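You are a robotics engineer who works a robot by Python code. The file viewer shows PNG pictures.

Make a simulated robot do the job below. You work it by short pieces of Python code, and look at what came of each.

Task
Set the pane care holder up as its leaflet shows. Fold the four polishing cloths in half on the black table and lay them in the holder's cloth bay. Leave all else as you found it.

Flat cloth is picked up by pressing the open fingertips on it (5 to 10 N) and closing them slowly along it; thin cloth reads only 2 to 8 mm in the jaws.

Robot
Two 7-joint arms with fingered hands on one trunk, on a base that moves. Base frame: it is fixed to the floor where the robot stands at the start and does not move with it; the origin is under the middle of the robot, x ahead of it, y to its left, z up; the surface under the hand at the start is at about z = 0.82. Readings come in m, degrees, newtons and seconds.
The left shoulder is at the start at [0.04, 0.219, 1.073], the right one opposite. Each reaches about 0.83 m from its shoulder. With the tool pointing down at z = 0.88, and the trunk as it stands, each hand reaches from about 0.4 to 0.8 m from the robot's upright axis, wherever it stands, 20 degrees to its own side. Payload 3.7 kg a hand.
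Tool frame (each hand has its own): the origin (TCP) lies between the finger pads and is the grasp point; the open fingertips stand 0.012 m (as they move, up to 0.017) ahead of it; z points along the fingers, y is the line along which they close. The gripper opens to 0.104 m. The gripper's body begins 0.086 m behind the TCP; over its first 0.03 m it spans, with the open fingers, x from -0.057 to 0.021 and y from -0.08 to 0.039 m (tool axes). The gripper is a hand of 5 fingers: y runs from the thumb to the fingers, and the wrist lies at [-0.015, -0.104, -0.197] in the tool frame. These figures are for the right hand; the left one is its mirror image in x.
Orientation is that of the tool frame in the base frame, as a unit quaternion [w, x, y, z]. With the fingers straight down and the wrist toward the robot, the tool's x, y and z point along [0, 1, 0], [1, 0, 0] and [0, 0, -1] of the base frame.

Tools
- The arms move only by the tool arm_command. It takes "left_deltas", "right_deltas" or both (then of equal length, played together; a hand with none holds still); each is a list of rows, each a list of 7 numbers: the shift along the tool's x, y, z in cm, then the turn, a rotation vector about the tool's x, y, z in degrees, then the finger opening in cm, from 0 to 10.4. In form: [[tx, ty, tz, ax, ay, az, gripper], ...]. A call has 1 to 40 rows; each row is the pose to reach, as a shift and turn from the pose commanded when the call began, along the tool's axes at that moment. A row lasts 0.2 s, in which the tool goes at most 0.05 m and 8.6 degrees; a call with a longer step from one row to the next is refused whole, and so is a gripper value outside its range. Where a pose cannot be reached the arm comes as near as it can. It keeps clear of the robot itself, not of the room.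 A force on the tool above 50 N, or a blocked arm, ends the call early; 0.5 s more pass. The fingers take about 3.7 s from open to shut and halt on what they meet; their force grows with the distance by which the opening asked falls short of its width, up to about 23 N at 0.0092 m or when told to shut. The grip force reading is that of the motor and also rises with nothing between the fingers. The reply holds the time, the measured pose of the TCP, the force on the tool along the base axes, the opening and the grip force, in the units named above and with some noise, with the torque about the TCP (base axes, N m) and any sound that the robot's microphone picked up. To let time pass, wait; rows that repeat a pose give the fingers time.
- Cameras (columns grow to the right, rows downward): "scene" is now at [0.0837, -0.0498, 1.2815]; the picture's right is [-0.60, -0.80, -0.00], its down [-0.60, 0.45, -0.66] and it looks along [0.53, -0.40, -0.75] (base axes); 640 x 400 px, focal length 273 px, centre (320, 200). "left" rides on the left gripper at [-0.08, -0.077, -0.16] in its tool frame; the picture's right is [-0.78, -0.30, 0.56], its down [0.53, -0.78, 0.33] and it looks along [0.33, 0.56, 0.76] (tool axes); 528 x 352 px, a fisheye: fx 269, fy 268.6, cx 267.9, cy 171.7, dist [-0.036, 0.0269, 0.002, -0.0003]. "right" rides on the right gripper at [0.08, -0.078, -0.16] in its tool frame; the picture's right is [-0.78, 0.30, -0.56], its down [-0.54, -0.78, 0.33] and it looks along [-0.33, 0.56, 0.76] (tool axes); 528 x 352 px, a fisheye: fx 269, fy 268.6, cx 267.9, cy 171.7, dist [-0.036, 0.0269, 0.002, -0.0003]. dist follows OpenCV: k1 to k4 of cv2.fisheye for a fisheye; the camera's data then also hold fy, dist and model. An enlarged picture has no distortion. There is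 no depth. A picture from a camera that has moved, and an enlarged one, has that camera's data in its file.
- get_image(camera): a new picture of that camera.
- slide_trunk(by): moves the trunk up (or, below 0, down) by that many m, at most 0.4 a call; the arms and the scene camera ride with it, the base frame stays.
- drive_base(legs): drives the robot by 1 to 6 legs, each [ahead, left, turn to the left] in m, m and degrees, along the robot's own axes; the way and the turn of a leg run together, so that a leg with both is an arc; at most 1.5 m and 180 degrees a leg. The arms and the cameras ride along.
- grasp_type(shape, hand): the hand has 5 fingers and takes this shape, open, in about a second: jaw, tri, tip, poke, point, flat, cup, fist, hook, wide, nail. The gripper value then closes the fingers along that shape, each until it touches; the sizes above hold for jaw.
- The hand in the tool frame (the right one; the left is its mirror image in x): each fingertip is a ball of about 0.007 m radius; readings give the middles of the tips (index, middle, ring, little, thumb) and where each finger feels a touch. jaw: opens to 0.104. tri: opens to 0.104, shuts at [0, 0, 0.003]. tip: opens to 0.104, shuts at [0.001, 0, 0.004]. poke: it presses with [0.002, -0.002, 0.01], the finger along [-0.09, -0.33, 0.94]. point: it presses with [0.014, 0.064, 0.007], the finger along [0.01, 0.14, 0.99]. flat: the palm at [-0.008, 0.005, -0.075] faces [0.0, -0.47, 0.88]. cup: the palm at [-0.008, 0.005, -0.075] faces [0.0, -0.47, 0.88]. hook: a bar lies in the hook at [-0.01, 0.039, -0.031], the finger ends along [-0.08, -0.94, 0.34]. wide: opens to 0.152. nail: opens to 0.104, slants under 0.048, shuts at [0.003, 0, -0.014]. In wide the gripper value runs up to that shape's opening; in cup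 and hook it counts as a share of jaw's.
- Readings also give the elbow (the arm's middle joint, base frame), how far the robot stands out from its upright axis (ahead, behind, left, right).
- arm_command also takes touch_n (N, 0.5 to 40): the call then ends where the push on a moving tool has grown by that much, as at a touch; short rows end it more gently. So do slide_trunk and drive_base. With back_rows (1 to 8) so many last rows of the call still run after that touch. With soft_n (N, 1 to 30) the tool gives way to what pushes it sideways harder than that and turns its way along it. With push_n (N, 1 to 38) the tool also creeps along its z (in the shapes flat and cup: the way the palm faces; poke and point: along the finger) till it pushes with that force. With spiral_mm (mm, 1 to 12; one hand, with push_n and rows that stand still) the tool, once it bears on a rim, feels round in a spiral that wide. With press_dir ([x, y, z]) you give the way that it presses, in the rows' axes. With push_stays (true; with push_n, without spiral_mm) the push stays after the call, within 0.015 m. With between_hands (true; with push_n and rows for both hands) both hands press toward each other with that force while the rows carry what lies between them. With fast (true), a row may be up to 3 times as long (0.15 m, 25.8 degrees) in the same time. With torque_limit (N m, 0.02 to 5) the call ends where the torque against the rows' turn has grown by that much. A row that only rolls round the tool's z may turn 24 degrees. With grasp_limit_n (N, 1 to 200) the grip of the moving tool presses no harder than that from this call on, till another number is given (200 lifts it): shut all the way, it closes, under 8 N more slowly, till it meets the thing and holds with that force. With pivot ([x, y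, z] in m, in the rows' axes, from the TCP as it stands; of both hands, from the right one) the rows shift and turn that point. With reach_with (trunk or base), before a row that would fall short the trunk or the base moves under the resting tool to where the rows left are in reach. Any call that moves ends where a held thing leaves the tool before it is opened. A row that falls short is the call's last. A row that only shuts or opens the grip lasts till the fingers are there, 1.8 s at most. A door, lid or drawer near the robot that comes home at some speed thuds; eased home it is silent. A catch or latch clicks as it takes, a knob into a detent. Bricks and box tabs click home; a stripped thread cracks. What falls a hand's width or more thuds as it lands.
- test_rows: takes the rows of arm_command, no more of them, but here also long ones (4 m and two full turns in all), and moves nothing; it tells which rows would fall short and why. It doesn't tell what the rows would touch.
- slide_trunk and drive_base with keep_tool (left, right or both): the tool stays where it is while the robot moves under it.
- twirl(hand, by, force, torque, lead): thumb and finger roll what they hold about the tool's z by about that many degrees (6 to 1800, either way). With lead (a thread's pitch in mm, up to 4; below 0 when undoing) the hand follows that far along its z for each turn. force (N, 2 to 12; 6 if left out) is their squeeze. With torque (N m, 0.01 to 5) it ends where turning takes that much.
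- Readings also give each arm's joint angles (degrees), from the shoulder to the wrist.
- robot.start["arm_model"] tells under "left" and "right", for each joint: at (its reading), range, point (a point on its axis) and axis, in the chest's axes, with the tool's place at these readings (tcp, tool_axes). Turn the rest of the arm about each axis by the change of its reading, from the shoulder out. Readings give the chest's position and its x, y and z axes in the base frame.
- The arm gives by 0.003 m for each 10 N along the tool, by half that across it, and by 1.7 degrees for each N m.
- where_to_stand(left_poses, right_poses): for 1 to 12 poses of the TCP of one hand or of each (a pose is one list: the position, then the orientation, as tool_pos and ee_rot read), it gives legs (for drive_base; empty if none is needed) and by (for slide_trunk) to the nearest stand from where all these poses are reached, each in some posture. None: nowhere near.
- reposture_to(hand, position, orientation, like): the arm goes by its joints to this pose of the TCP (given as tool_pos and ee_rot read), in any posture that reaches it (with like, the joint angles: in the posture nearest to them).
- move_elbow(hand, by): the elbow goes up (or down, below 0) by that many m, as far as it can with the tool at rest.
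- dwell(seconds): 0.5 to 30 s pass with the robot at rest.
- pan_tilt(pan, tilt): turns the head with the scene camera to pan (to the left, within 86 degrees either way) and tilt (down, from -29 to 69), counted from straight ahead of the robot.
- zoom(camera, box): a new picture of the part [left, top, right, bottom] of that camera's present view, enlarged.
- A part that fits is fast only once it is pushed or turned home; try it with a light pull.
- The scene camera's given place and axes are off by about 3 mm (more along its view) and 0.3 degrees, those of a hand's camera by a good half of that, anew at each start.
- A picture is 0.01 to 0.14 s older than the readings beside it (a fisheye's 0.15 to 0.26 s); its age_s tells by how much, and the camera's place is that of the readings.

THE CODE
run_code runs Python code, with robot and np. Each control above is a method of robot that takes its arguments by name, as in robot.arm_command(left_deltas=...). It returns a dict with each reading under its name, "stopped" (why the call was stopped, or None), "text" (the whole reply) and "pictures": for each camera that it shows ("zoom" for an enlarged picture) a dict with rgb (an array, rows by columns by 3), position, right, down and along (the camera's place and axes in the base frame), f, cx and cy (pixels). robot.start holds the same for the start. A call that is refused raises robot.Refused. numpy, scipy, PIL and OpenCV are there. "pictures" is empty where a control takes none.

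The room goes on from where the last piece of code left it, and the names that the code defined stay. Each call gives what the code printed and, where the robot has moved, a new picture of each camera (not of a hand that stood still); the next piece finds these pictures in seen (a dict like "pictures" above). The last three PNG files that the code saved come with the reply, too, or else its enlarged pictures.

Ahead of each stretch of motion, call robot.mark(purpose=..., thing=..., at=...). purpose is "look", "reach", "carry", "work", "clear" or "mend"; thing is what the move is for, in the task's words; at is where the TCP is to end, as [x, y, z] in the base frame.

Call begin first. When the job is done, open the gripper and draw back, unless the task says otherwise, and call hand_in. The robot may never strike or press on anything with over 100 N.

Request:
begin()

```text
The code runs in /workdir/runs/start0.
time_s: 0.0
left_tool_pos: [0.4603, -0.0455, 1.1058]
left_ee_rot: [-0.001, 0.709, 0.705, 0.001]
left_ft_force: [0.0, 0.0, 0.0]
left_torque: [0.0, 0.0, 0.0]
left_width: 0.1037
left_finger_force: 0.1
left_shape: jaw
left_fingertips: [[-0.0057, 0.0576, 0.0031], [0.0113, 0.0597, 0.0043], [0.0276, 0.0599, 0.0003], [0.0434, 0.0571, -0.0192], [0.0002, -0.0594, 0.0014]]
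left_joint angles: [118.9, 9.6, -80.8, 89.3, -98.1, 97.6, -101.7]
left_elbow: [0.3149, 0.2529, 1.2281]
right_tool_pos: [0.3051, -0.4119, 1.0878]
right_ee_rot: [0.004, 0.707, 0.708, 0.002]
right_ft_force: [0.0, 0.0, 0.0]
right_torque: [0.0, 0.0, 0.0]
right_width: 0.1037
right_finger_force: 0.1
right_shape: jaw
right_fingertips: [[0.0059, 0.0577, 0.003], [-0.011, 0.0588, 0.0043], [-0.0283, 0.0587, -0.0004], [-0.0428, 0.0571, -0.019], [-0.0003, -0.0591, 0.0015]]
right_joint angles: [-49.7, 85.2, 102.3, 121.2, 97.7, -103.0, 27.0]
right_elbow: [0.032, -0.5369, 1.0721]
trunk travel left (down, up): [-0.31, 0.161]
robot x, y, heading: [-0.0008, -0.002, -0.1]
stands out: [0.54, 0.39, 0.31, 0.6]
chest position: [0.0006, -0.0025, 1.0721]
chest axes: [[1.0, 0.0, -0.0007], [0.0, 1.0, 0.0021], [0.0007, -0.0021, 1.0]]
head pan, tilt: [-36.8, 48.3]
at 0 s; pictures: scene, right, left
```

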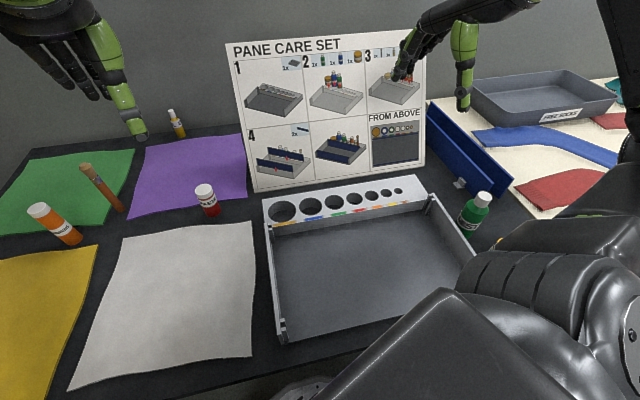

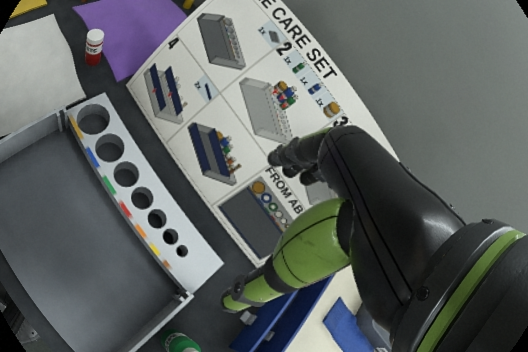

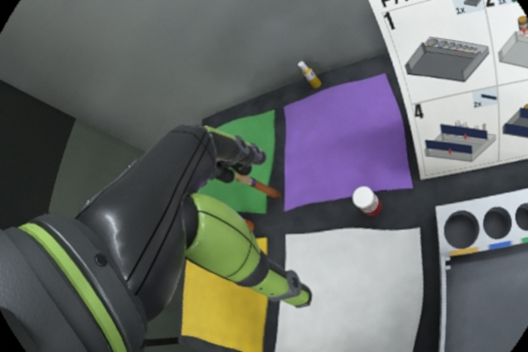

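```python
from PIL import Image
import cv2, json
def save(p,name,scale=1):
    im=Image.fromarray(np.asarray(p['rgb']).astype('uint8'))
    if scale!=1: im=im.resize((int(im.width*scale),int(im.height*scale)),Image.LANCZOS)
    im.save(name)
def zm(cam,box,name=None):
    r=robot.zoom(camera=cam,box=box)
    p=r['pictures']['zoom']
    if name: save(p,name)
    return p
print(robot.start.keys())
print(robot.start['arm_model'])
p=zm('scene',[220,20,440,200],'a.png')
print({k:v for k,v in p.items() if k!='rgb'},p['rgb'].shape)
p=zm('scene',[290,40,400,125],'b.png')
p=zm('scene',[340,100,440,175],'c.png')
```

```text
dict_keys(['stopped', 'text', 'time_s', 'left_tool_pos', 'left_ee_rot', 'left_ft_force', 'left_torque', 'left_width', 'left_finger_force', 'left_shape', 'left_fingertips', 'left_joint angles', 'left_elbow', 'right_tool_pos', 'right_ee_rot', 'right_ft_force', 'right_torque', 'right_width', 'right_finger_force', 'right_shape', 'right_fingertips', 'right_joint angles', 'right_elbow', 'trunk travel left (down, up)', 'robot x, y, heading', 'stands out', 'chest position', 'chest axes', 'head pan, tilt', 'pictures', 'arm_model'])
{'left': {'at': [118.93, 9.63, -80.83, 89.34, -98.11, 97.56, -101.74], 'range': [[-66.0, 170.0], [-23.0, 147.0], [-147.0, 147.0], [2.0, 144.0], [-164.0, 164.0], [-115.0, 115.0], [-172.0, 172.0]], 'point': [[0.0393, 0.1529, 0.0003], [0.0393, 0.2214, 0.0001], [0.1214, 0.2374, 0.0456], [0.3142, 0.2554, 0.1559], [0.3387, 0.168, 0.1867], [0.3541, -0.0253, 0.2319], [0.3872, -0.0255, 0.188]], 'axis': [[0.0, -1.0, 0.0021], [-0.4844, 0.0019, 0.8748], [-0.8625, -0.1683, -0.4772], [0.5015, -0.159, -0.8504], [-0.0772, 0.9708, -0.227], [0.7823, 0.2002, 0.5898], [-0.6025, 0.0033, 0.7981]], 'slides': [False, False, False, False, False, False, False], 'tcp':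 [0.4586, -0.0409, 0.0348], 'tool_axes': [[0.0047, 1.0, -0.0006], [1.0, -0.0047, 0.0009], [0.0009, -0.0006, -1.0]]}, 'right': {'at': [-49.66, 85.21, 102.34, 121.2, 97.7, -103.03, 27.04], 'range': [[-66.0, 170.0], [-23.0, 147.0], [-147.0, 147.0], [2.0, 144.0], [-164.0, 164.0], [-115.0, 115.0], [-172.0, 172.0]], 'point': [[0.0393, -0.1483, 0.0009], [0.0393, -0.2169, 0.0011], [0.0332, -0.3117, -0.0039], [0.0312, -0.5346, 0.0005], [0.0878, -0.5105, 0.0739], [0.197, -0.4213, 0.2144], [0.2306, -0.4214, 0.1709]], 'axis': [[0.0, -1.0, 0.0021], [-0.6478, 0.0016, 0.7618], [-0.0636, -0.9966, -0.0519], [-0.7951, 0.0191, 0.6062], [0.5488, 0.448, 0.7057], [0.3623, -0.8883, 0.2822], [0.6102, -0.0029, -0.7922]], 'slides': [False, False, False, False, False, False, False], 'tcp': [0.3035, -0.4071, 0.0182], 'tool_axes': [[-0.0024, 1.0, -0.0054], [0.9999, 0.0024, 0.0106], [0.0106, -0.0054, -0.9999]]}}
{'position': array([ 0.0837, -0.0498,  1.2815]), 'right': array([-0.5991, -0.8007, -0.0013]), 'down': array([-0.5984,  0.4488, -0.6637]), 'along': array([ 0.532 , -0.3968, -0.748 ]), 'f': 607.1, 'cx': 297.8, 'cy': 400.0, 'age_s': 0.043} (400, 640, 3)
at 0 s; pictures: a.png, b.png, c.png
```

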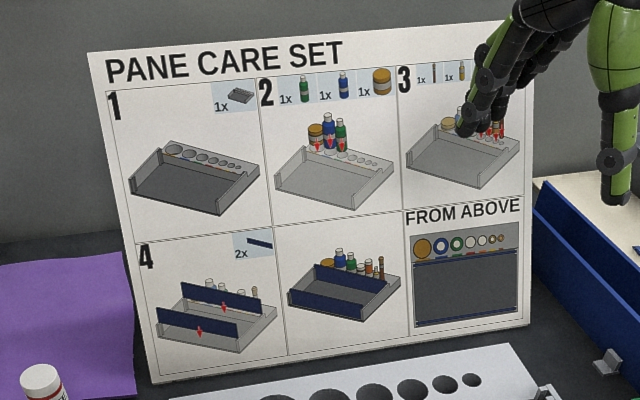

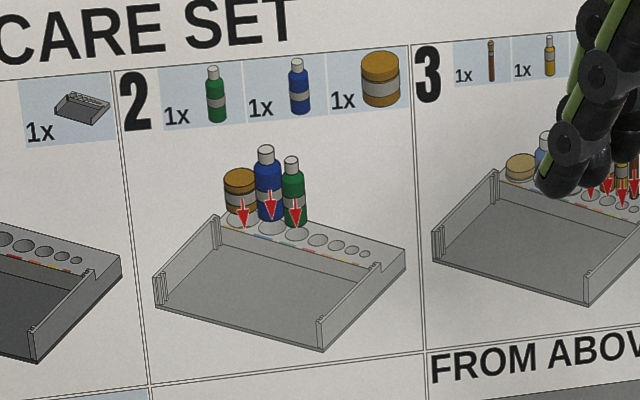

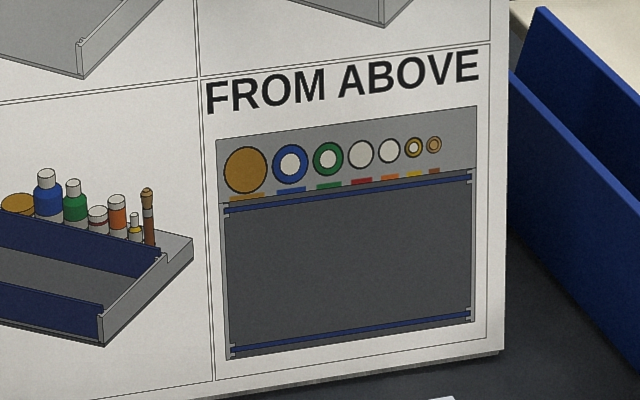

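```python
p=zm('scene',[400,80,640,260],'a.png')
p=zm('scene',[250,160,490,350],'b.png')
p=zm('right',[120,0,380,260],'c.png')
```

```text
at 0 s; pictures: a.png, b.png, c.png
```

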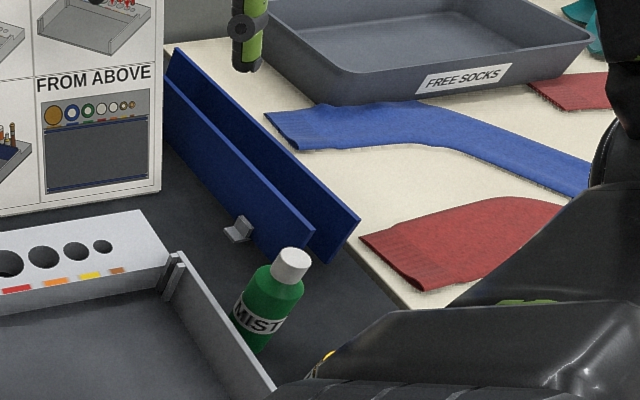

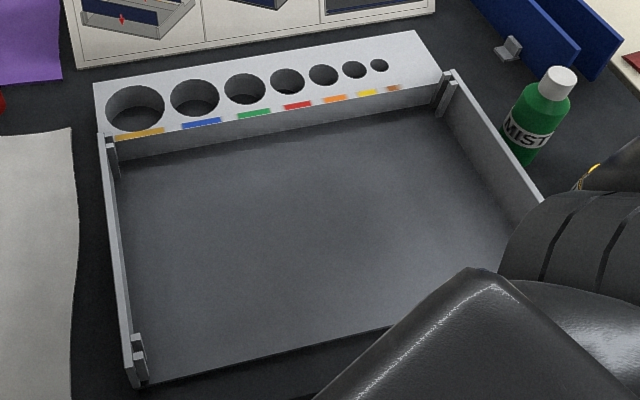

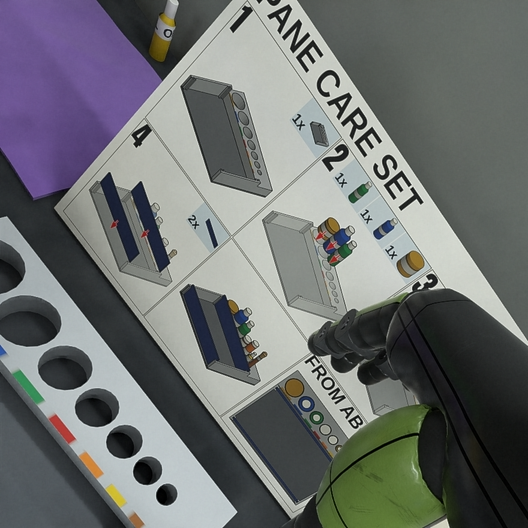

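```python
p=zm('scene',[0,100,260,262],'a.png')
p=zm('scene',[245,115,375,195],'b.png')
p=zm('left',[180,40,420,260],'c.png')
```

```text
at 0 s; pictures: a.png, b.png, c.png
```

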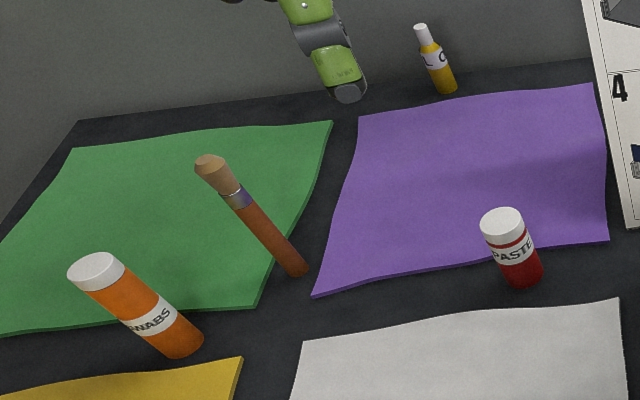

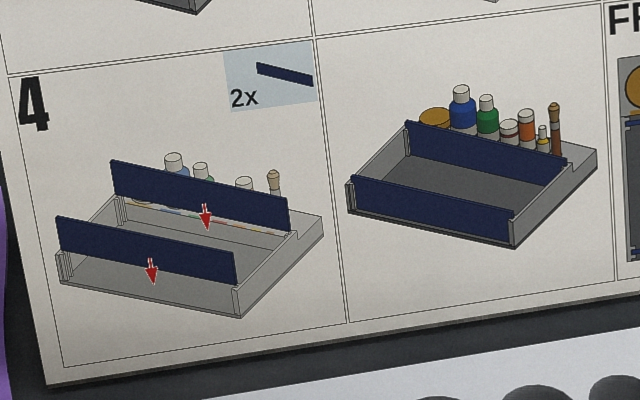

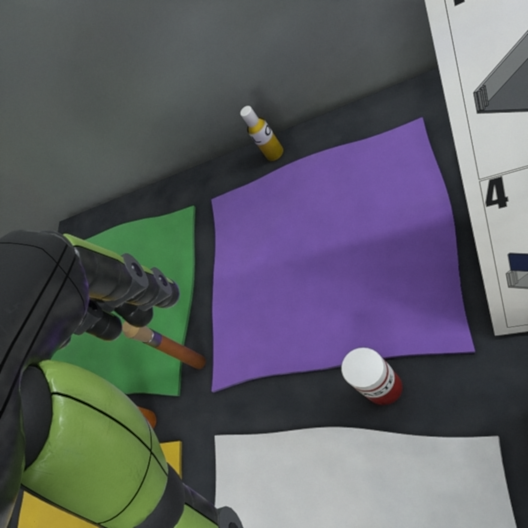

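```python
from scipy.spatial.transform import Rotation as Rot
np.set_printoptions(precision=4,suppress=True,linewidth=160)
def ray(p,u,v):
    f=p['f']; fy=p.get('fy',f)
    x=(u-p['cx'])/f; y=(v-p['cy'])/fy
    if p.get('dist') is not None and np.any(np.array(p.get('dist'))!=0) and 'fish' in str(p.get('model')):
        k=np.array(p['dist']); td=np.hypot(x,y); t=td
        for _ in range(20):
            t=t-(t*(1+k[0]*t**2+k[1]*t**4+k[2]*t**6+k[3]*t**8)-td)/(1+3*k[0]*t**2+5*k[1]*t**4+7*k[2]*t**6+9*k[3]*t**8)
        d=np.array([np.sin(t)*x/max(td,1e-9),np.sin(t)*y/max(td,1e-9),np.cos(t)])
    else: d=np.array([x,y,1.]); d/=np.linalg.norm(d)
    return np.array(p['position']), d[0]*np.array(p['right'])+d[1]*np.array(p['down'])+d[2]*np.array(p['along'])
def onz(p,u,v,z=0.82):
    o,d=ray(p,u,v); return o+d*(z-o[2])/d[2]
def proj(p,X):
    X=np.array(X,float)-np.array(p['position'])
    x,y,z=X@np.array(p['right']),X@np.array(p['down']),X@np.array(p['along'])
    f=p['f']; fy=p.get('fy',f)
    if p.get('dist') is not None and 'fish' in str(p.get('model')):
        k=p['dist']; r=np.hypot(x,y); t=np.arctan2(r,z); td=t*(1+k[0]*t**2+k[1]*t**4+k[2]*t**6+k[3]*t**8)
        return np.array([p['cx']+f*td*x/r,p['cy']+fy*td*y/r])
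    return np.array([p['cx']+f*x/z,p['cy']+fy*y/z])
def tri(*obs):
    A=np.zeros((3,3));b=np.zeros(3);rs=[]
    for p,u,v in obs:
        o,d=ray(p,u,v); M=np.eye(3)-np.outer(d,d); A+=M; b+=M@o; rs.append((o,d))
    X=np.linalg.solve(A,b)
    return X,[round(float(np.linalg.norm(np.cross(X-o,d))),4) for o,d in rs]
S0=robot.start['pictures']
for k in S0: print(k,{a:b for a,b in S0[k].items() if a!='rgb'})
s=S0['scene']
for n,(u,v) in dict(wh1=(124,238),wh2=(252,221),wh3=(252,356),wh4=(68,390),pu1=(146,147),pu2=(240,134),pu3=(247,198),pu4=(127,219),gr1=(30,159),gr2=(135,149),gr3=(103,224),ye=(98,245),tab=(32,148),hold_nl=(281,344),green=(466,236),paste=(212,213),swab=(74,241),brush=(121,209),oil=(181,136),leafL=(255,193),leafR=(424,166)).items():
    print(n,onz(s,u,v))
```

```text
scene {'position': array([ 0.0837, -0.0498,  1.2815]), 'right': array([-0.5991, -0.8007, -0.0013]), 'down': array([-0.5984,  0.4488, -0.6637]), 'along': array([ 0.532 , -0.3968, -0.748 ]), 'f': 273.2, 'cx': 320.0, 'cy': 200.0, 'age_s': 0.043}
right {'position': array([ 0.2252, -0.3311,  1.2471]), 'right': array([ 0.2925, -0.7748,  0.5606]), 'down': array([-0.7727, -0.5368, -0.3388]), 'along': array([ 0.5635, -0.334 , -0.7556]), 'f': 269.0, 'cx': 267.9, 'cy': 171.7, 'fy': 268.6, 'dist': array([-0.036 ,  0.0269,  0.002 , -0.0003]), 'model': 'fisheye', 'age_s': 0.262}
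left {'position': array([ 0.382 , -0.1261,  1.2653]), 'right': array([-0.3001, -0.7727, -0.5594]), 'down': array([-0.7744,  0.5398, -0.3302]), 'along': array([ 0.5571,  0.3341, -0.7603]), 'f': 269.0, 'cx': 267.9, 'cy': 171.7, 'fy': 268.6, 'dist': array([-0.036 ,  0.0269,  0.002 , -0.0003]), 'model': 'fisheye', 'age_s': 0.184}
wh1 [0.5667 0.0822 0.82  ]
wh2 [ 0.4507 -0.144   0.82  ]
wh3 [ 0.2227 -0.0257  0.82  ]
wh4 [0.339  0.1999 0.82  ]
pu1 [ 0.8521 -0.0303  0.82  ]
pu2 [ 0.7532 -0.2626  0.82  ]
pu3 [ 0.5164 -0.1654  0.82  ]
pu4 [0.6152 0.0666 0.82  ]
gr1 [0.9808 0.2254 0.82  ]
gr2 [ 0.8608 -0.0042  0.82  ]
gr3 [0.6312 0.1099 0.82  ]
ye [0.5797 0.1269 0.82  ]
tab [1.0341 0.2194 0.82  ]
hold_nl [ 0.2107 -0.0691  0.82  ]
green [ 0.1571 -0.4723  0.82  ]
paste [ 0.5223 -0.0847  0.82  ]
swab [0.6189 0.1637 0.82  ]
brush [0.6531 0.071  0.82  ]
oil [ 0.8455 -0.1235  0.82  ]
leafL [ 0.5194 -0.1874  0.82  ]
leafR [ 0.346  -0.5748  0.82  ]
at 0 s; pictures: none, as the robot has not moved
```

```python
def projN(p,X):
    X=np.array(X,float)-np.array(p['position'])
    x,y,z=X@np.array(p['right']),X@np.array(p['down']),X@np.array(p['along'])
    f=p['f']; fy=p.get('fy',f)
    if p.get('dist') is not None and 'fish' in str(p.get('model')):
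        k=p['dist']; r=np.hypot(x,y)+1e-12; t=np.arctan2(r,z); td=t*(1+k[0]*t**2+k[1]*t**4+k[2]*t**6+k[3]*t**8)
        td=np.where(t>1.4,10,td)
        return p['cx']+f*td*x/r,p['cy']+fy*td*y/r
    z=np.where(z<1e-3,1e-3,z)
    return p['cx']+f*x/z,p['cy']+fy*y/z
TH=np.radians(-27.0)
def T2B(a,b,z=0.82):
    # a: away from robot, b: to the left  (table axes)
    return np.array([a*np.cos(TH)-b*np.sin(TH),a*np.sin(TH)+b*np.cos(TH),z])
def B2T(X):
    return np.array([X[0]*np.cos(TH)+X[1]*np.sin(TH),-X[0]*np.sin(TH)+X[1]*np.cos(TH),X[2]])
def ortho(p,a0,a1,b0,b1,z=0.82,res=0.001,grid=0.1,name=None):
    A,B=np.meshgrid(np.arange(a1,a0,-res),np.arange(b1,b0,-res),indexing='ij')
    X=np.stack([A*np.cos(TH)-B*np.sin(TH),A*np.sin(TH)+B*np.cos(TH),np.full_like(A,z)],-1)
    u,v=projN(p,X)
    im=cv2.remap(np.asarray(p['rgb']).astype('uint8'),u.astype('float32'),v.astype('float32'),cv2.INTER_CUBIC)
    im=np.ascontiguousarray(im)
    if grid:
        ov=im.copy()
        for a in np.arange(np.ceil(a0/grid)*grid,a1,grid):
            r=int(round((a1-a)/res)); cv2.line(ov,(0,r),(im.shape[1],r),(0,255,255),1); cv2.putText(im,'%.2f'%a,(0,r-2),0,0.4,(255,255,0),1);cv2.putText(ov,'%.2f'%a,(0,r-2),0,0.4,(255,255,0),1)
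        for b in np.arange(np.ceil(b0/grid)*grid,b1,grid):
            c=int(round((b1-b)/res)); cv2.line(ov,(c,0),(c,im.shape[0]),(0,255,255),1); cv2.putText(im,'%.2f'%b,(c+2,10),0,0.4,(255,255,0),1);cv2.putText(ov,'%.2f'%b,(c+2,10),0,0.4,(255,255,0),1)
        im=cv2.addWeighted(im,0.7,ov,0.3,0)
    if name: Image.fromarray(im).save(name)
    return im
ortho(S0['scene'],0.05,0.95,-0.75,0.8,res=0.0013,name='a.png');
ortho(S0['right'],0.05,0.95,-0.75,0.8,res=0.0013,name='b.png');
ortho(S0['left'],0.05,0.95,-0.75,0.8,res=0.0013,name='c.png');
```

```text
at 0 s; pictures: a.png, b.png, c.png
```

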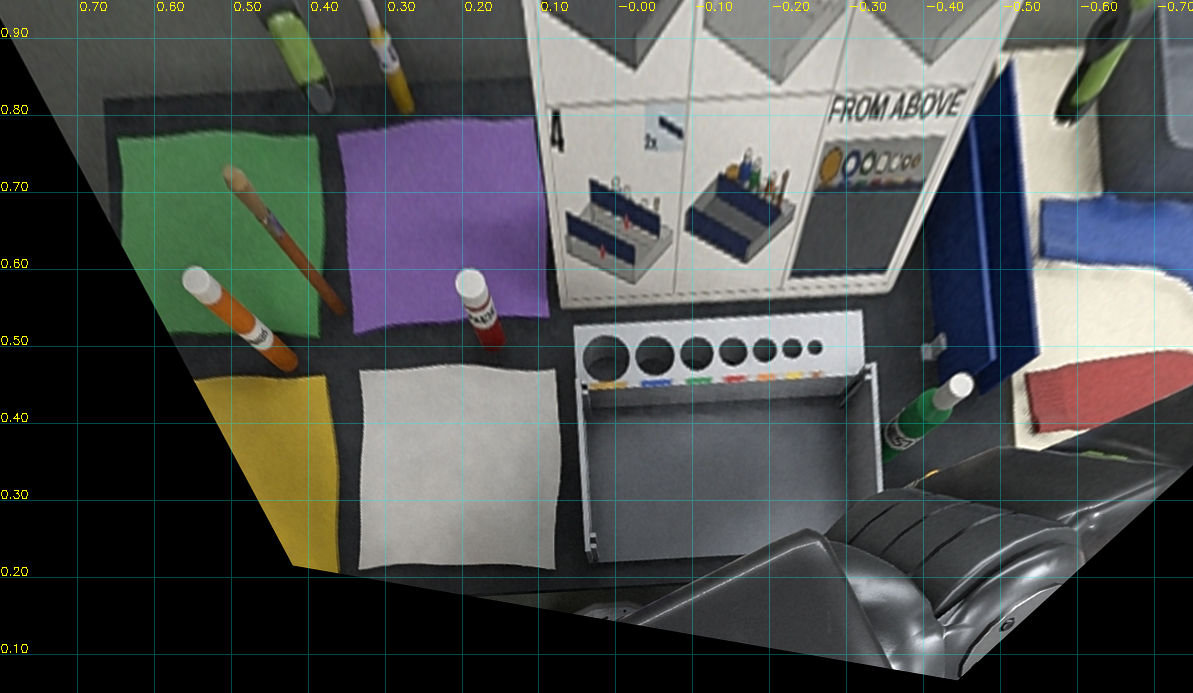

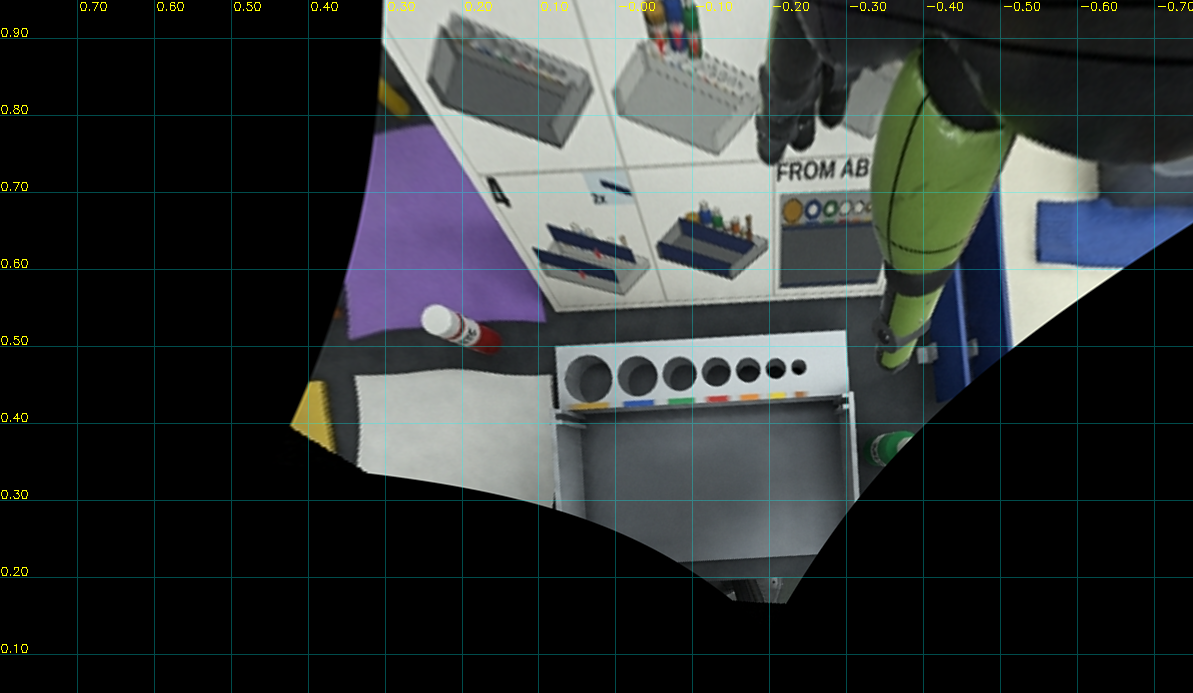

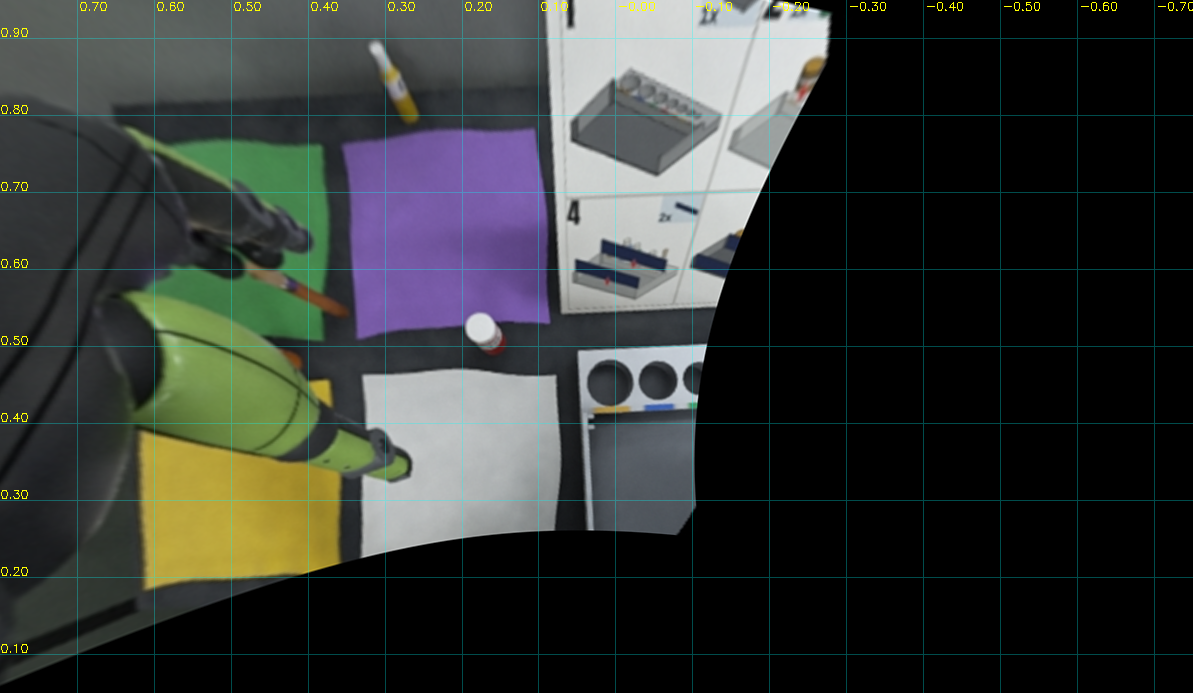

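```python
from scipy.optimize import least_squares
AM=robot.start['arm_model']
def fk_chest(h,q,full=False):
    m=AM[h]; R=np.eye(3); t=np.zeros(3); pts=[]
    for i in range(7):
        ax=np.array(m['axis'][i]); ax=ax/np.linalg.norm(ax); p=np.array(m['point'][i])
        pts.append(R@p+t)
        Ri=Rot.from_rotvec(ax*np.radians(q[i]-m['at'][i])).as_matrix(); ti=p-Ri@p
        t=R@ti+t; R=R@Ri
    P=R@np.array(m['tcp'])+t; Q=R@np.array(m['tool_axes']).T
    return (P,Q,pts) if full else (P,Q)
def q2R(q): return Rot.from_quat([q[1],q[2],q[3],q[0]]).as_matrix()
def R2q(R):
    x,y,z,w=Rot.from_matrix(R).as_quat(); return [float(w),float(x),float(y),float(z)]
def Rz(d): return Rot.from_euler('z',d,degrees=True).as_matrix()
RD=np.array([[0,1,0],[1,0,0],[0,0,-1.]]).T
def ik_chest(h,P,R,q0,w=0.002,margin=3):
    rg=np.array(AM[h]['range'],float); lo=rg[:,0]+margin; hi=rg[:,1]-margin
    q0=np.clip(np.array(q0,float),lo+1e-3,hi-1e-3)
    def res(q):
        p,r=fk_chest(h,q)
        return np.concatenate([(p-P)*100,Rot.from_matrix(r@R.T).as_rotvec()*20,w*(q-q0)])
    s=least_squares(res,q0,bounds=(lo,hi),max_nfev=60)
    p,r=fk_chest(h,s.x)
    return s.x,np.linalg.norm(p-P),np.degrees(np.linalg.norm(Rot.from_matrix(r@R.T).as_rotvec()))
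st=robot.start
for h in ['left','right']:
    P,Q,pts=fk_chest(h,st[h+'_joint angles'],True)
    print(h,P,[np.round(np.linalg.norm(pts[i+1]-pts[i]),3) for i in range(6)], Q.T@(pts[5]-P),Q.T@(pts[6]-P))
# triangulate some things
sc,rc,lc=S0['scene'],S0['right'],S0['left']
print('leaf TL',B2T(tri((sc,225,43),(lc,365,-15))[0]))
zs=zm('scene',[220,20,440,200]); zr=zm('right',[120,0,380,260]); zl=zm('left',[180,40,420,260]); zs2=zm('scene',[0,100,260,262]); zh=zm('scene',[250,160,490,350])
for n,o in dict(leafBL=((zs,153,382),(zr,54,209)),leaf1=((zs,106,91),(zr,245,0)),leaf2=((zs,259,78),(zr,336,139)),leaf3=((zs,397,65),(zr,436,263)),
   hole7=((zh,379,65),(zr,167,494)),hole6=((zh,354,70),(zr,147,470)),hole5=((zh,323,75),(zr,124,441)),hole4=((zh,286,81),(zr,97,407)),hole3=((zh,245,89),(zr,65,367)),hole2=((zh,195,97),(zr,27,320)),hFR=((zh,415,31),(zr,237,512)),
   oiltop=((zs2,420,27),(zl,246,110)),pastetop=((zs2,501,220),(zl,363,367)),puFL=((zs2,359,117),(zl,212,199)),puNL=((zs2,311,296),(zl,212,390)),puNR=((zs2,609,240),(zl,474,351)),whFR=((zs2,619,297),(zl,498,436)),whFL=((zs2,303,341),(zl,215,435)),grFR=((zs2,331,121),(zl,194,207))).items():
    X,e=tri(*o); print(n,B2T(X),e)
```

```text
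left [ 0.4585 -0.041   0.0347] [np.float64(0.069), np.float64(0.095), np.float64(0.223), np.float64(0.096), np.float64(0.199), np.float64(0.055)] [ 0.015  -0.1044 -0.1972] [ 0.015  -0.0713 -0.1533]
right [ 0.3036 -0.4071  0.0178] [np.float64(0.069), np.float64(0.095), np.float64(0.223), np.float64(0.096), np.float64(0.199), np.float64(0.055)] [-0.015  -0.1044 -0.1972] [-0.0149 -0.0713 -0.1534]
leaf TL [0.6922 0.0743 1.0904]
leafBL [0.5396 0.0673 0.8319] [0.0001, 0.0001]
leaf1 [0.6678 0.0644 1.0657] [0.0002, 0.0002]
leaf2 [ 0.6636 -0.0692  1.0689] [0.0002, 0.0002]
leaf3 [ 0.6827 -0.1991  1.0687] [0.0038, 0.0038]
hole7 [ 0.4608 -0.235   0.8632] [0.0008, 0.0008]
hole6 [ 0.4583 -0.2077  0.8636] [0.001, 0.001]
hole5 [ 0.4566 -0.1754  0.864 ] [0.0008, 0.0008]
hole4 [ 0.4549 -0.138   0.8638] [0.0003, 0.0003]
hole3 [ 0.4517 -0.0958  0.8645] [0.001, 0.001]
hole2 [ 0.4483 -0.0469  0.8662] [0.0008, 0.0008]
hFR [ 0.5032 -0.2907  0.8618] [0.0014, 0.0014]
oiltop [0.7871 0.2606 0.9106] [0.0018, 0.0018]
pastetop [0.5023 0.1556 0.8952] [0.0004, 0.0004]
puFL [0.7495 0.3457 0.8344] [0.0022, 0.0022]
puNL [0.5083 0.3319 0.8272] [0.0016, 0.0016]
puNR [0.5272 0.0845 0.8306] [0.0005, 0.0005]
whFR [0.4605 0.0762 0.8301] [0.0006, 0.0006]
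whFL [0.4608 0.3247 0.8276] [0.0016, 0.0016]
grFR [0.7446 0.3715 0.836 ] [0.0026, 0.0026]
at 0 s; pictures: 013_zoom.png, 014_zoom.png, 015_zoom.png
```

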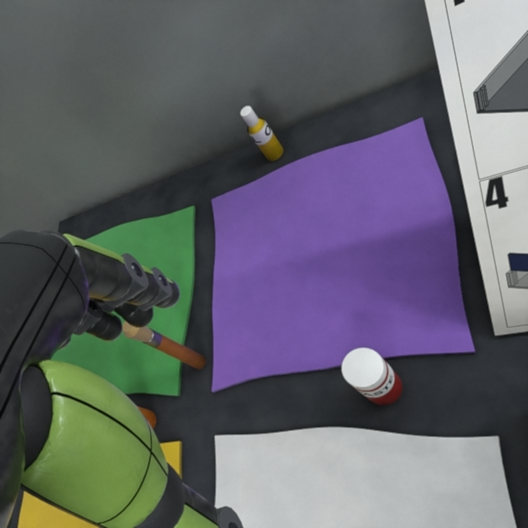

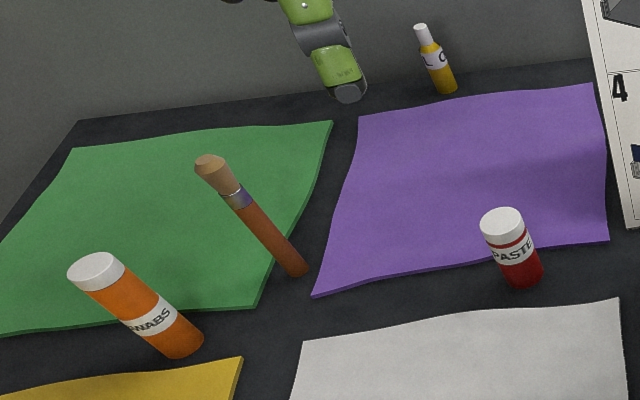

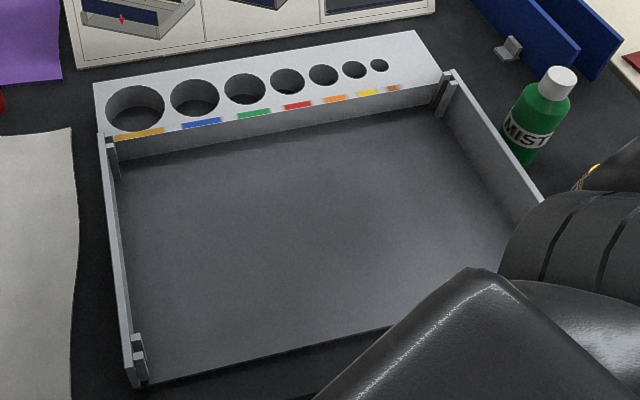

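```python
TH=np.radians(-25.0)
def best_ik(h,P,R,seeds=None):
    out=[]
    if seeds is None:
        seeds=[[20,30,0,90,0,0,0],[-49.7,85.2,102.3,121.2,97.7,-103,27],[118.9,9.6,-80.8,89.3,-98.1,97.6,-101.7],[20,50,45,90,60,-60,0],[20,50,-45,90,-60,60,0]]
    for s in seeds:
        q,e,a=ik_chest(h,P,R,s)
        out.append((e+a*0.002,q))
    out.sort(key=lambda t:t[0]); return out
for tr in [0,0.1]:
  for z in [0.84,0.95]:
    print('trunk',tr,'z',z)
    for x in [0.25,0.3,0.35,0.4,0.6,0.7,0.75,0.8]:
        print(x,[('%.0f'%(1000*best_ik('right',np.array([x,y,z-1.072-tr]),RD,[[20,50,45,90,60,-60,0]])[0][0])) for y in [0.3,0.2,0.1,0,-0.1,-0.2,-0.3,-0.4]])
print(best_ik('right',np.array([0.55,-0.2,-0.2]),RD))
```

```text
trunk 0 z 0.84
0.25 ['89', '57', '29', '9', '70', '102', '71', '11']
0.3 ['76', '8', '0', '0', '42', '65', '42', '0']
0.35 ['66', '0', '0', '0', '8', '27', '9', '0']
0.4 ['61', '0', '0', '0', '0', '0', '0', '0']
0.6 ['92', '21', '0', '0', '0', '0', '0', '0']
0.7 ['139', '73', '20', '0', '0', '0', '0', '0']
0.75 ['170', '106', '57', '24', '4', '0', '3', '22']
0.8 ['204', '143', '97', '65', '45', '38', '44', '63']
trunk 0 z 0.95
0.25 ['85', '18', '0', '2', '57', '84', '59', '4']
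0.3 ['73', '4', '0', '0', '30', '51', '32', '0']
0.35 ['65', '0', '0', '0', '0', '17', '2', '0']
0.4 ['60', '0', '0', '0', '0', '0', '0', '0']
0.6 ['91', '22', '0', '0', '0', '0', '0', '0']
0.7 ['136', '72', '22', '0', '0', '0', '0', '0']
0.75 ['165', '103', '56', '25', '6', '0', '6', '24']
0.8 ['198', '139', '94', '64', '45', '39', '44', '62']
trunk 0.1 z 0.84
0.25 ['73', '10', '0', '0', '41', '76', '40', '0']
0.3 ['66', '0', '0', '0', '12', '37', '13', '0']
0.35 ['62', '0', '0', '0', '0', '0', '0', '0']
0.4 ['60', '0', '0', '0', '0', '0', '0', '0']
0.6 ['103', '30', '0', '0', '0', '0', '0', '0']
0.7 ['154', '87', '33', '0', '0', '0', '0', '0']
0.75 ['186', '122', '72', '37', '16', '9', '15', '35']
0.8 ['221', '161', '114', '81', '60', '53', '59', '78']
trunk 0.1 z 0.95
0.25 ['90', '62', '0', '10', '71', '102', '71', '12']
0.3 ['76', '9', '0', '0', '42', '66', '43', '0']
0.35 ['66', '0', '0', '0', '9', '28', '10', '0']
0.4 ['61', '0', '0', '0', '0', '0', '0', '0']
0.6 ['92', '21', '0', '0', '0', '0', '0', '0']
0.7 ['139', '72', '20', '0', '0', '0', '0', '0']
0.75 ['169', '105', '56', '23', '3', '0', '3', '22']
0.8 ['203', '142', '96', '64', '45', '38', '44', '62']
[(np.float64(1.050398712656617e-05), array([  94.8472,   48.924 ,  -97.1067,  104.3034, -120.2875,   66.3085, -116.7222])), (np.float64(1.5508613840931144e-05), array([  42.7362,   18.1572,  -16.6671,  104.293 ,   19.716 , -103.8838,   20.6633])), (np.float64(2.4102145859185313e-05), array([-63.    , 137.5   ,  52.4657, 104.2787,  67.5189, -50.1293,  72.6187])), (np.float64(2.9601837184712176e-05), array([  41.908 ,   15.2628,  -13.8617,  104.2937,   16.6515, -104.8908,   17.4975])), (np.float64(4.209988813377445e-05), array([ 51.2203,  33.8183, -35.481 , 104.2959,  35.8503, -95.0877,  37.4637]))]
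at 0 s; pictures: none, as the robot has not moved
```

```python
ST=dict(robot.start)
def upd(r):
    for k,v in r.items():
        if k not in('pictures',): ST[k]=v
    return r
def leg_to(a,b,hd=-25.0):
    x,y,h=ST['robot x, y, heading']
    tgt=T2B(a,b)[:2]; d=Rz(-h)[:2,:2]@(tgt-np.array([x,y])); th=np.radians(hd-h)
    if abs(th)>1e-4:
        V=np.array([[np.sin(th)/th,-(1-np.cos(th))/th],[(1-np.cos(th))/th,np.sin(th)/th]]); d=np.linalg.solve(V,d)
    return [float(d[0]),float(d[1]),float(hd-h)]
def show(r=None,hs=('left','right')):
    r=r or ST
    x,y,h=r['robot x, y, heading']
    print('t',r.get('time_s'),'stopped',r.get('stopped'),'base',B2T([x,y,0])[:2],h,'chest z',r['chest position'][2])
    for k in hs:
        if k+'_tool_pos' in r:
            R=q2R(r[k+'_ee_rot']); 
            print(k,'T',B2T(r[k+'_tool_pos']),'rv',Rot.from_matrix((Rz(25)@R)@RD.T).as_rotvec(degrees=True).round(1),'F',B2T(r[k+'_ft_force']).round(1),'w',r[k+'_width'],'g',r[k+'_finger_force'],'q',r[k+'_joint angles'],'elb',B2T(r[k+'_elbow']).round(2))
L=leg_to(-0.2,-0.05); print(L)
robot.mark(purpose='reach',thing='pane care holder and its bottles',at=T2B(0.26,-0.33,1.09).tolist())
r=upd(robot.drive_base(legs=[L])); show(r)
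r=upd(robot.pan_tilt(pan=-12,tilt=42)); print(r['text'])
```

```text
[-0.20735791463303208, -0.0036090022234708434, -24.9]
t 2.3 stopped None base [-0.2013 -0.052 ] -24.9 chest z 1.0722
left T [ 0.2581 -0.0938  1.1061] rv [ 0.3 -0.  -0.2] F [ 0.1 -0.2  0. ] w 0.1037 g 0.0 q [119.0, 9.6, -80.8, 89.2, -98.1, 97.6, -101.8] elb [0.11 0.2  1.23]
right T [ 0.1037 -0.4599  1.0878] rv [-0.1 -0.5  0.3] F [ 0.  -0.1 -0.4] w 0.1037 g 0.1 q [-49.6, 85.2, 102.3, 121.2, 97.7, -103.0, 27.1] elb [-0.17 -0.59  1.07]
time_s: 3.6
left_tool_pos: [0.1947, -0.1942, 1.1059]
left_ee_rot: [-0.002, 0.844, 0.536, 0.002]
left_ft_force: [0.0, 0.0, 0.0]
left_torque: [0.01, 0.0, 0.0]
left_width: 0.1037
left_finger_force: 0.1
left_shape: jaw
left_fingertips: [[-0.0057, 0.0576, 0.0031], [0.0113, 0.0597, 0.0043], [0.0276, 0.0599, 0.0003], [0.0434, 0.0571, -0.0192], [0.0002, -0.0594, 0.0014]]
left_joint angles: [119.0, 9.6, -80.8, 89.2, -98.1, 97.6, -101.9]
left_elbow: [0.1889, 0.137, 1.2291]
right_tool_pos: [-0.1, -0.4608, 1.0877]
right_ee_rot: [0.004, 0.842, 0.539, 0.002]
right_ft_force: [0.0, -0.1, 0.0]
right_torque: [0.02, -0.01, 0.0]
right_width: 0.1037
right_finger_force: 0.1
right_shape: jaw
right_fingertips: [[0.0059, 0.0577, 0.003], [-0.011, 0.0588, 0.0043], [-0.0283, 0.0587, -0.0004], [-0.0428, 0.0571, -0.019], [-0.0003, -0.0591, 0.0015]]
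right_joint angles: [-49.7, 85.2, 102.3, 121.1, 97.7, -103.0, 27.0]
right_elbow: [-0.4009, -0.459, 1.072]
trunk travel left (down, up): [-0.31, 0.161]
robot x, y, heading: [-0.2043, 0.0379, -24.9]
stands out: [0.54, 0.39, 0.31, 0.6]
chest position: [-0.2034, 0.0389, 1.0722]
chest axes: [[0.9068, -0.4217, -0.0007], [0.4217, 0.9068, 0.0021], [-0.0003, -0.0022, 1.0]]
head pan, tilt: [-12.1, 42.1]
at 4 s; pictures: scene, right, left
```

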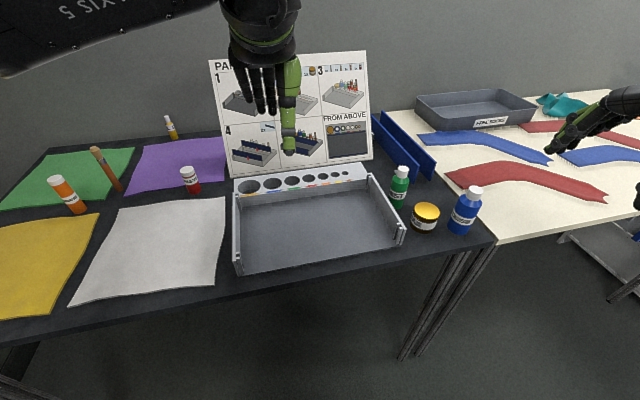

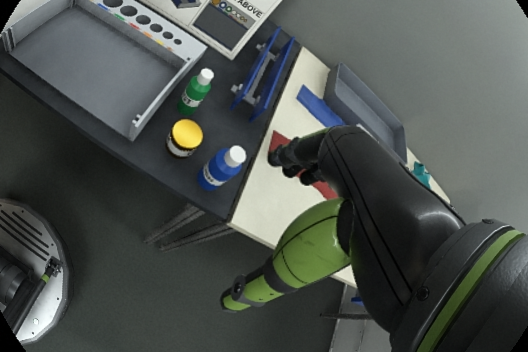

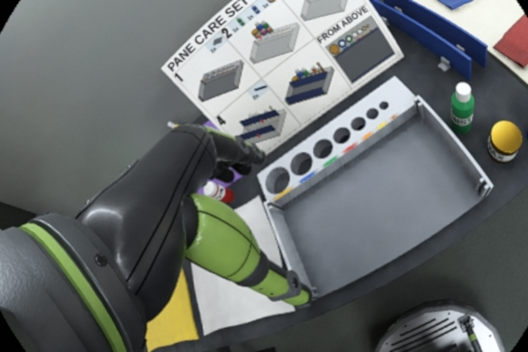

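```python
S1=dict(seen)
A1=zm('scene',[370,150,500,245],'a.png'); A2=zm('right',[140,50,270,200],'b.png'); A3=zm('scene',[305,55,375,120],'c.png')
print(A1['f'],A2['f'],A3['f'])
```

```text
1150.4 806.0 1681.3
at 4 s; pictures: a.png, b.png, c.png
```

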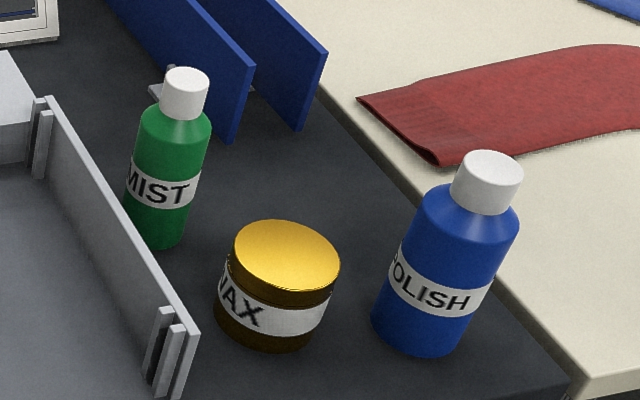

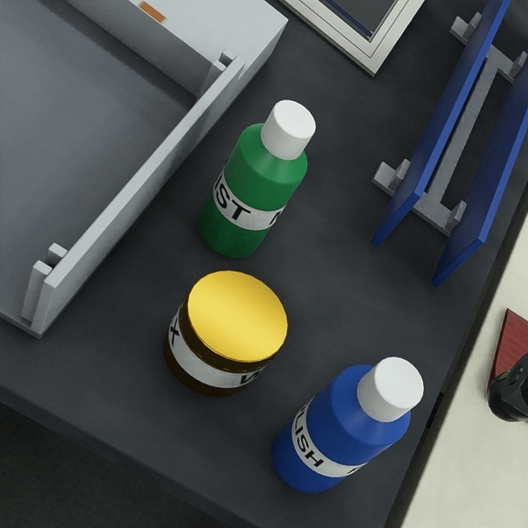

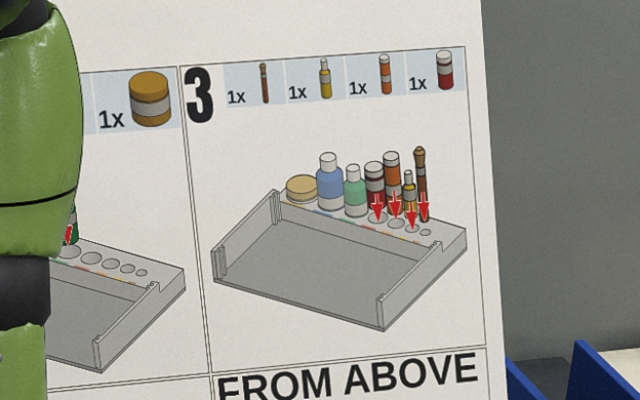

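```python
B1=zm('scene',[225,155,385,215],'a.png'); B2=zm('left',[250,65,430,225],'b.png'); B3=zm('left',[420,60,528,200],'c.png')
```

```text
at 4 s; pictures: a.png, b.png, c.png
```

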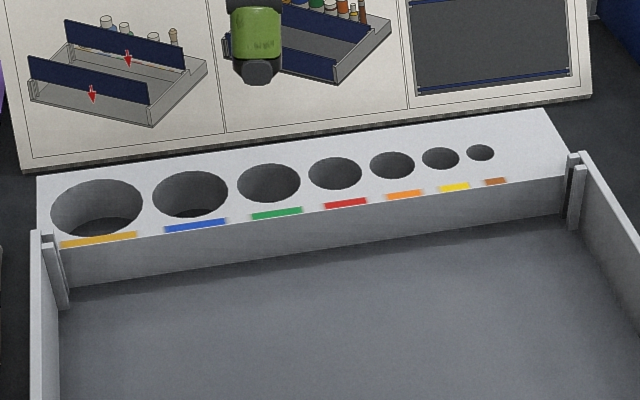

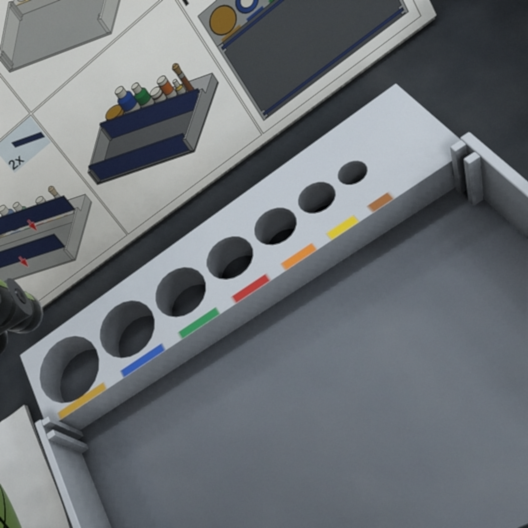

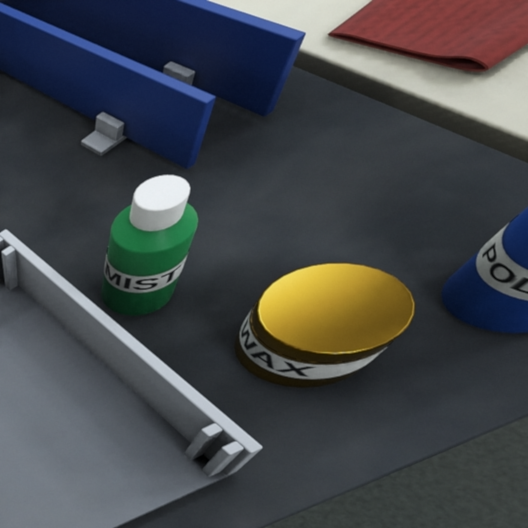

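```python
from scipy import ndimage as ndi
def T2BN(P):
    P=np.array(P,float); return np.stack([P[...,0]*np.cos(TH)-P[...,1]*np.sin(TH),P[...,0]*np.sin(TH)+P[...,1]*np.cos(TH),P[...,2]],-1)
def samp(p,P,ch=None):
    u,v=projN(p,T2BN(P)); im=np.asarray(p['rgb']).astype(float)
    if ch is None: return ndi.map_coordinates(im.mean(2),[v,u],order=1,mode='nearest')
    return np.stack([ndi.map_coordinates(im[...,c],[v,u],order=1,mode='nearest') for c in range(3)],-1)
def fit_circle(p,c,r,z,sign=1,span=0.004,angs=None,it=3,fixr=False):
    # edge of horizontal circle at height z; sign=+1: brighter outside; 0: any colour change
    c=np.array(c[:2],float)
    if angs is None: angs=np.arange(0,360,5)
    an=np.radians(angs); D=np.stack([np.cos(an),np.sin(an)],-1)
    for k in range(it):
        rs=r+np.linspace(-span,span,61)
        P=np.concatenate([c+D[:,None,:]*rs[None,:,None],np.full((len(an),len(rs),1),z)],-1)
        if sign==0:
            I=samp(p,P,1); G=np.linalg.norm(ndi.gaussian_filter1d(I,2,axis=1,order=1),axis=-1)
        else:
            I=samp(p,P); G=sign*ndi.gaussian_filter1d(I,2,axis=1,order=1)
        j=G.argmax(1); pts=c+D*rs[j][:,None]
        if fixr:
            s=least_squares(lambda x:np.linalg.norm(pts-x[:2],axis=1)-r,[c[0],c[1]],loss='soft_l1',f_scale=0.0003); c=s.x
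        else:
            s=least_squares(lambda x:np.linalg.norm(pts-x[:2],axis=1)-x[2],[c[0],c[1],r],loss='soft_l1',f_scale=0.0003); c=s.x[:2]; r=s.x[2]
        span=max(span*0.6,0.0015)
    return c,r,np.median(np.abs(s.fun))
def centre_tri(ps,cs,z):
    obs=[(p,*proj(p,T2B(c[0],c[1],z))) for p,c in zip(ps,cs)]
    X,e=tri(*obs); return B2T(X),e
hp1=[(97,207),(190,194),(268,183),(335,174),(392,165),(441,158),(480,152)]
hp2=[(69,369),(127,329),(181,292),(229,258),(275,226),(316,197),(352,172)]
hp0=[(135,107),(195,97),(245,89),(286,81),(323,75),(354,70),(379,65)]
rr=[0.0275,0.0235,0.02,0.017,0.0145,0.012,0.009]
HOLE=[]
for i in range(7):
    z=0.863; res=[]
    for p,hp in ((B1,hp1),(B2,hp2),(zh,hp0)):
        c=B2T(onz(p,*hp[i],z)); res.append(fit_circle(p,c,rr[i],z))
    X,e=centre_tri([B1,B2,zh],[r[0] for r in res],z)
    print(i,[ (r[0].round(4).tolist(),round(r[1],4)) for r in res],X,e)
    HOLE.append(X)
for n,o in dict(green=((A1,187,79),(A2,294,120),(B3,161,192)),wax=((A1,287,253),(A2,238,316),(B3,336,309)),blue=((A1,493,168),(A2,399,382))).items():
    X,e=tri(*o); X=B2T(X); print(n,X,e)
    for (p,u,v) in o:
        print('   ',fit_circle(p,B2T(onz(p,u,v,X[2])),dict(green=0.011,wax=0.026,blue=0.013)[n],X[2],sign=0,span=0.003))
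```

```text
0 [([0.4478, -0.0056], np.float64(0.0281)), ([0.4459, -0.0086], np.float64(0.0275)), ([0.4475, -0.0055], np.float64(0.028))] [ 0.449  -0.006   0.8607] [0.0012, 0.0018, 0.0007]
1 [([0.4488, -0.063], np.float64(0.0236)), ([0.4466, -0.065], np.float64(0.0231)), ([0.4486, -0.0628], np.float64(0.0236))] [ 0.4488 -0.0635  0.862 ] [0.0009, 0.0016, 0.0007]
2 [([0.4497, -0.1125], np.float64(0.0201)), ([0.4472, -0.1137], np.float64(0.0197)), ([0.4495, -0.1123], np.float64(0.0201))] [ 0.4486 -0.1127  0.8631] [0.0006, 0.0015, 0.0009]
3 [([0.4505, -0.1553], np.float64(0.0172)), ([0.4479, -0.1559], np.float64(0.0167)), ([0.4503, -0.1552], np.float64(0.0171))] [ 0.4485 -0.1552  0.864 ] [0.0004, 0.0013, 0.0009]
4 [([0.4511, -0.1928], np.float64(0.0146)), ([0.4484, -0.1927], np.float64(0.0142)), ([0.451, -0.1925], np.float64(0.0146))] [ 0.4486 -0.1922  0.8646] [0.0002, 0.0011, 0.001]
5 [([0.4516, -0.2252], np.float64(0.0122)), ([0.4488, -0.2245], np.float64(0.0118)), ([0.4516, -0.2248], np.float64(0.0121))] [ 0.4486 -0.224   0.8652] [0.0003, 0.001, 0.001]
6 [([0.4521, -0.252], np.float64(0.0092)), ([0.4491, -0.2509], np.float64(0.0089)), ([0.4521, -0.2516], np.float64(0.0091))] [ 0.4486 -0.2504  0.8657] [0.0004, 0.001, 0.0011]
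green [ 0.3501 -0.3526  0.9333] [0.0011, 0.0017, 0.002]
    (array([ 0.3498, -0.3537]), np.float64(0.011340623970877138), np.float64(0.00015308949045209509))
    (array([ 0.3534, -0.3529]), np.float64(0.011371921450534722), np.float64(0.00010333933008309024))
    (array([ 0.3489, -0.3502]), np.float64(0.011066843754727418), np.float64(5.997242296372496e-05))
wax [ 0.2702 -0.3841  0.8741] [0.0011, 0.0019, 0.0024]
    (array([ 0.2698, -0.3849]), np.float64(0.026277376158202435), np.float64(0.0001795889162514823))
    (array([ 0.2729, -0.3852]), np.float64(0.02639354693316569), np.float64(0.00015583535418166837))
    (array([ 0.2708, -0.3811]), np.float64(0.025944852390988152), np.float64(7.50868148266682e-05))
blue [ 0.2487 -0.4623  0.9369] [0.0014, 0.0014]
    (array([ 0.2477, -0.4627]), np.float64(0.013372984130261147), np.float64(0.00010575379634780637))
    (array([ 0.2505, -0.462 ]), np.float64(0.013478424813967625), np.float64(6.988514668201506e-05))
at 4 s; pictures: none, as the robot has not moved
```

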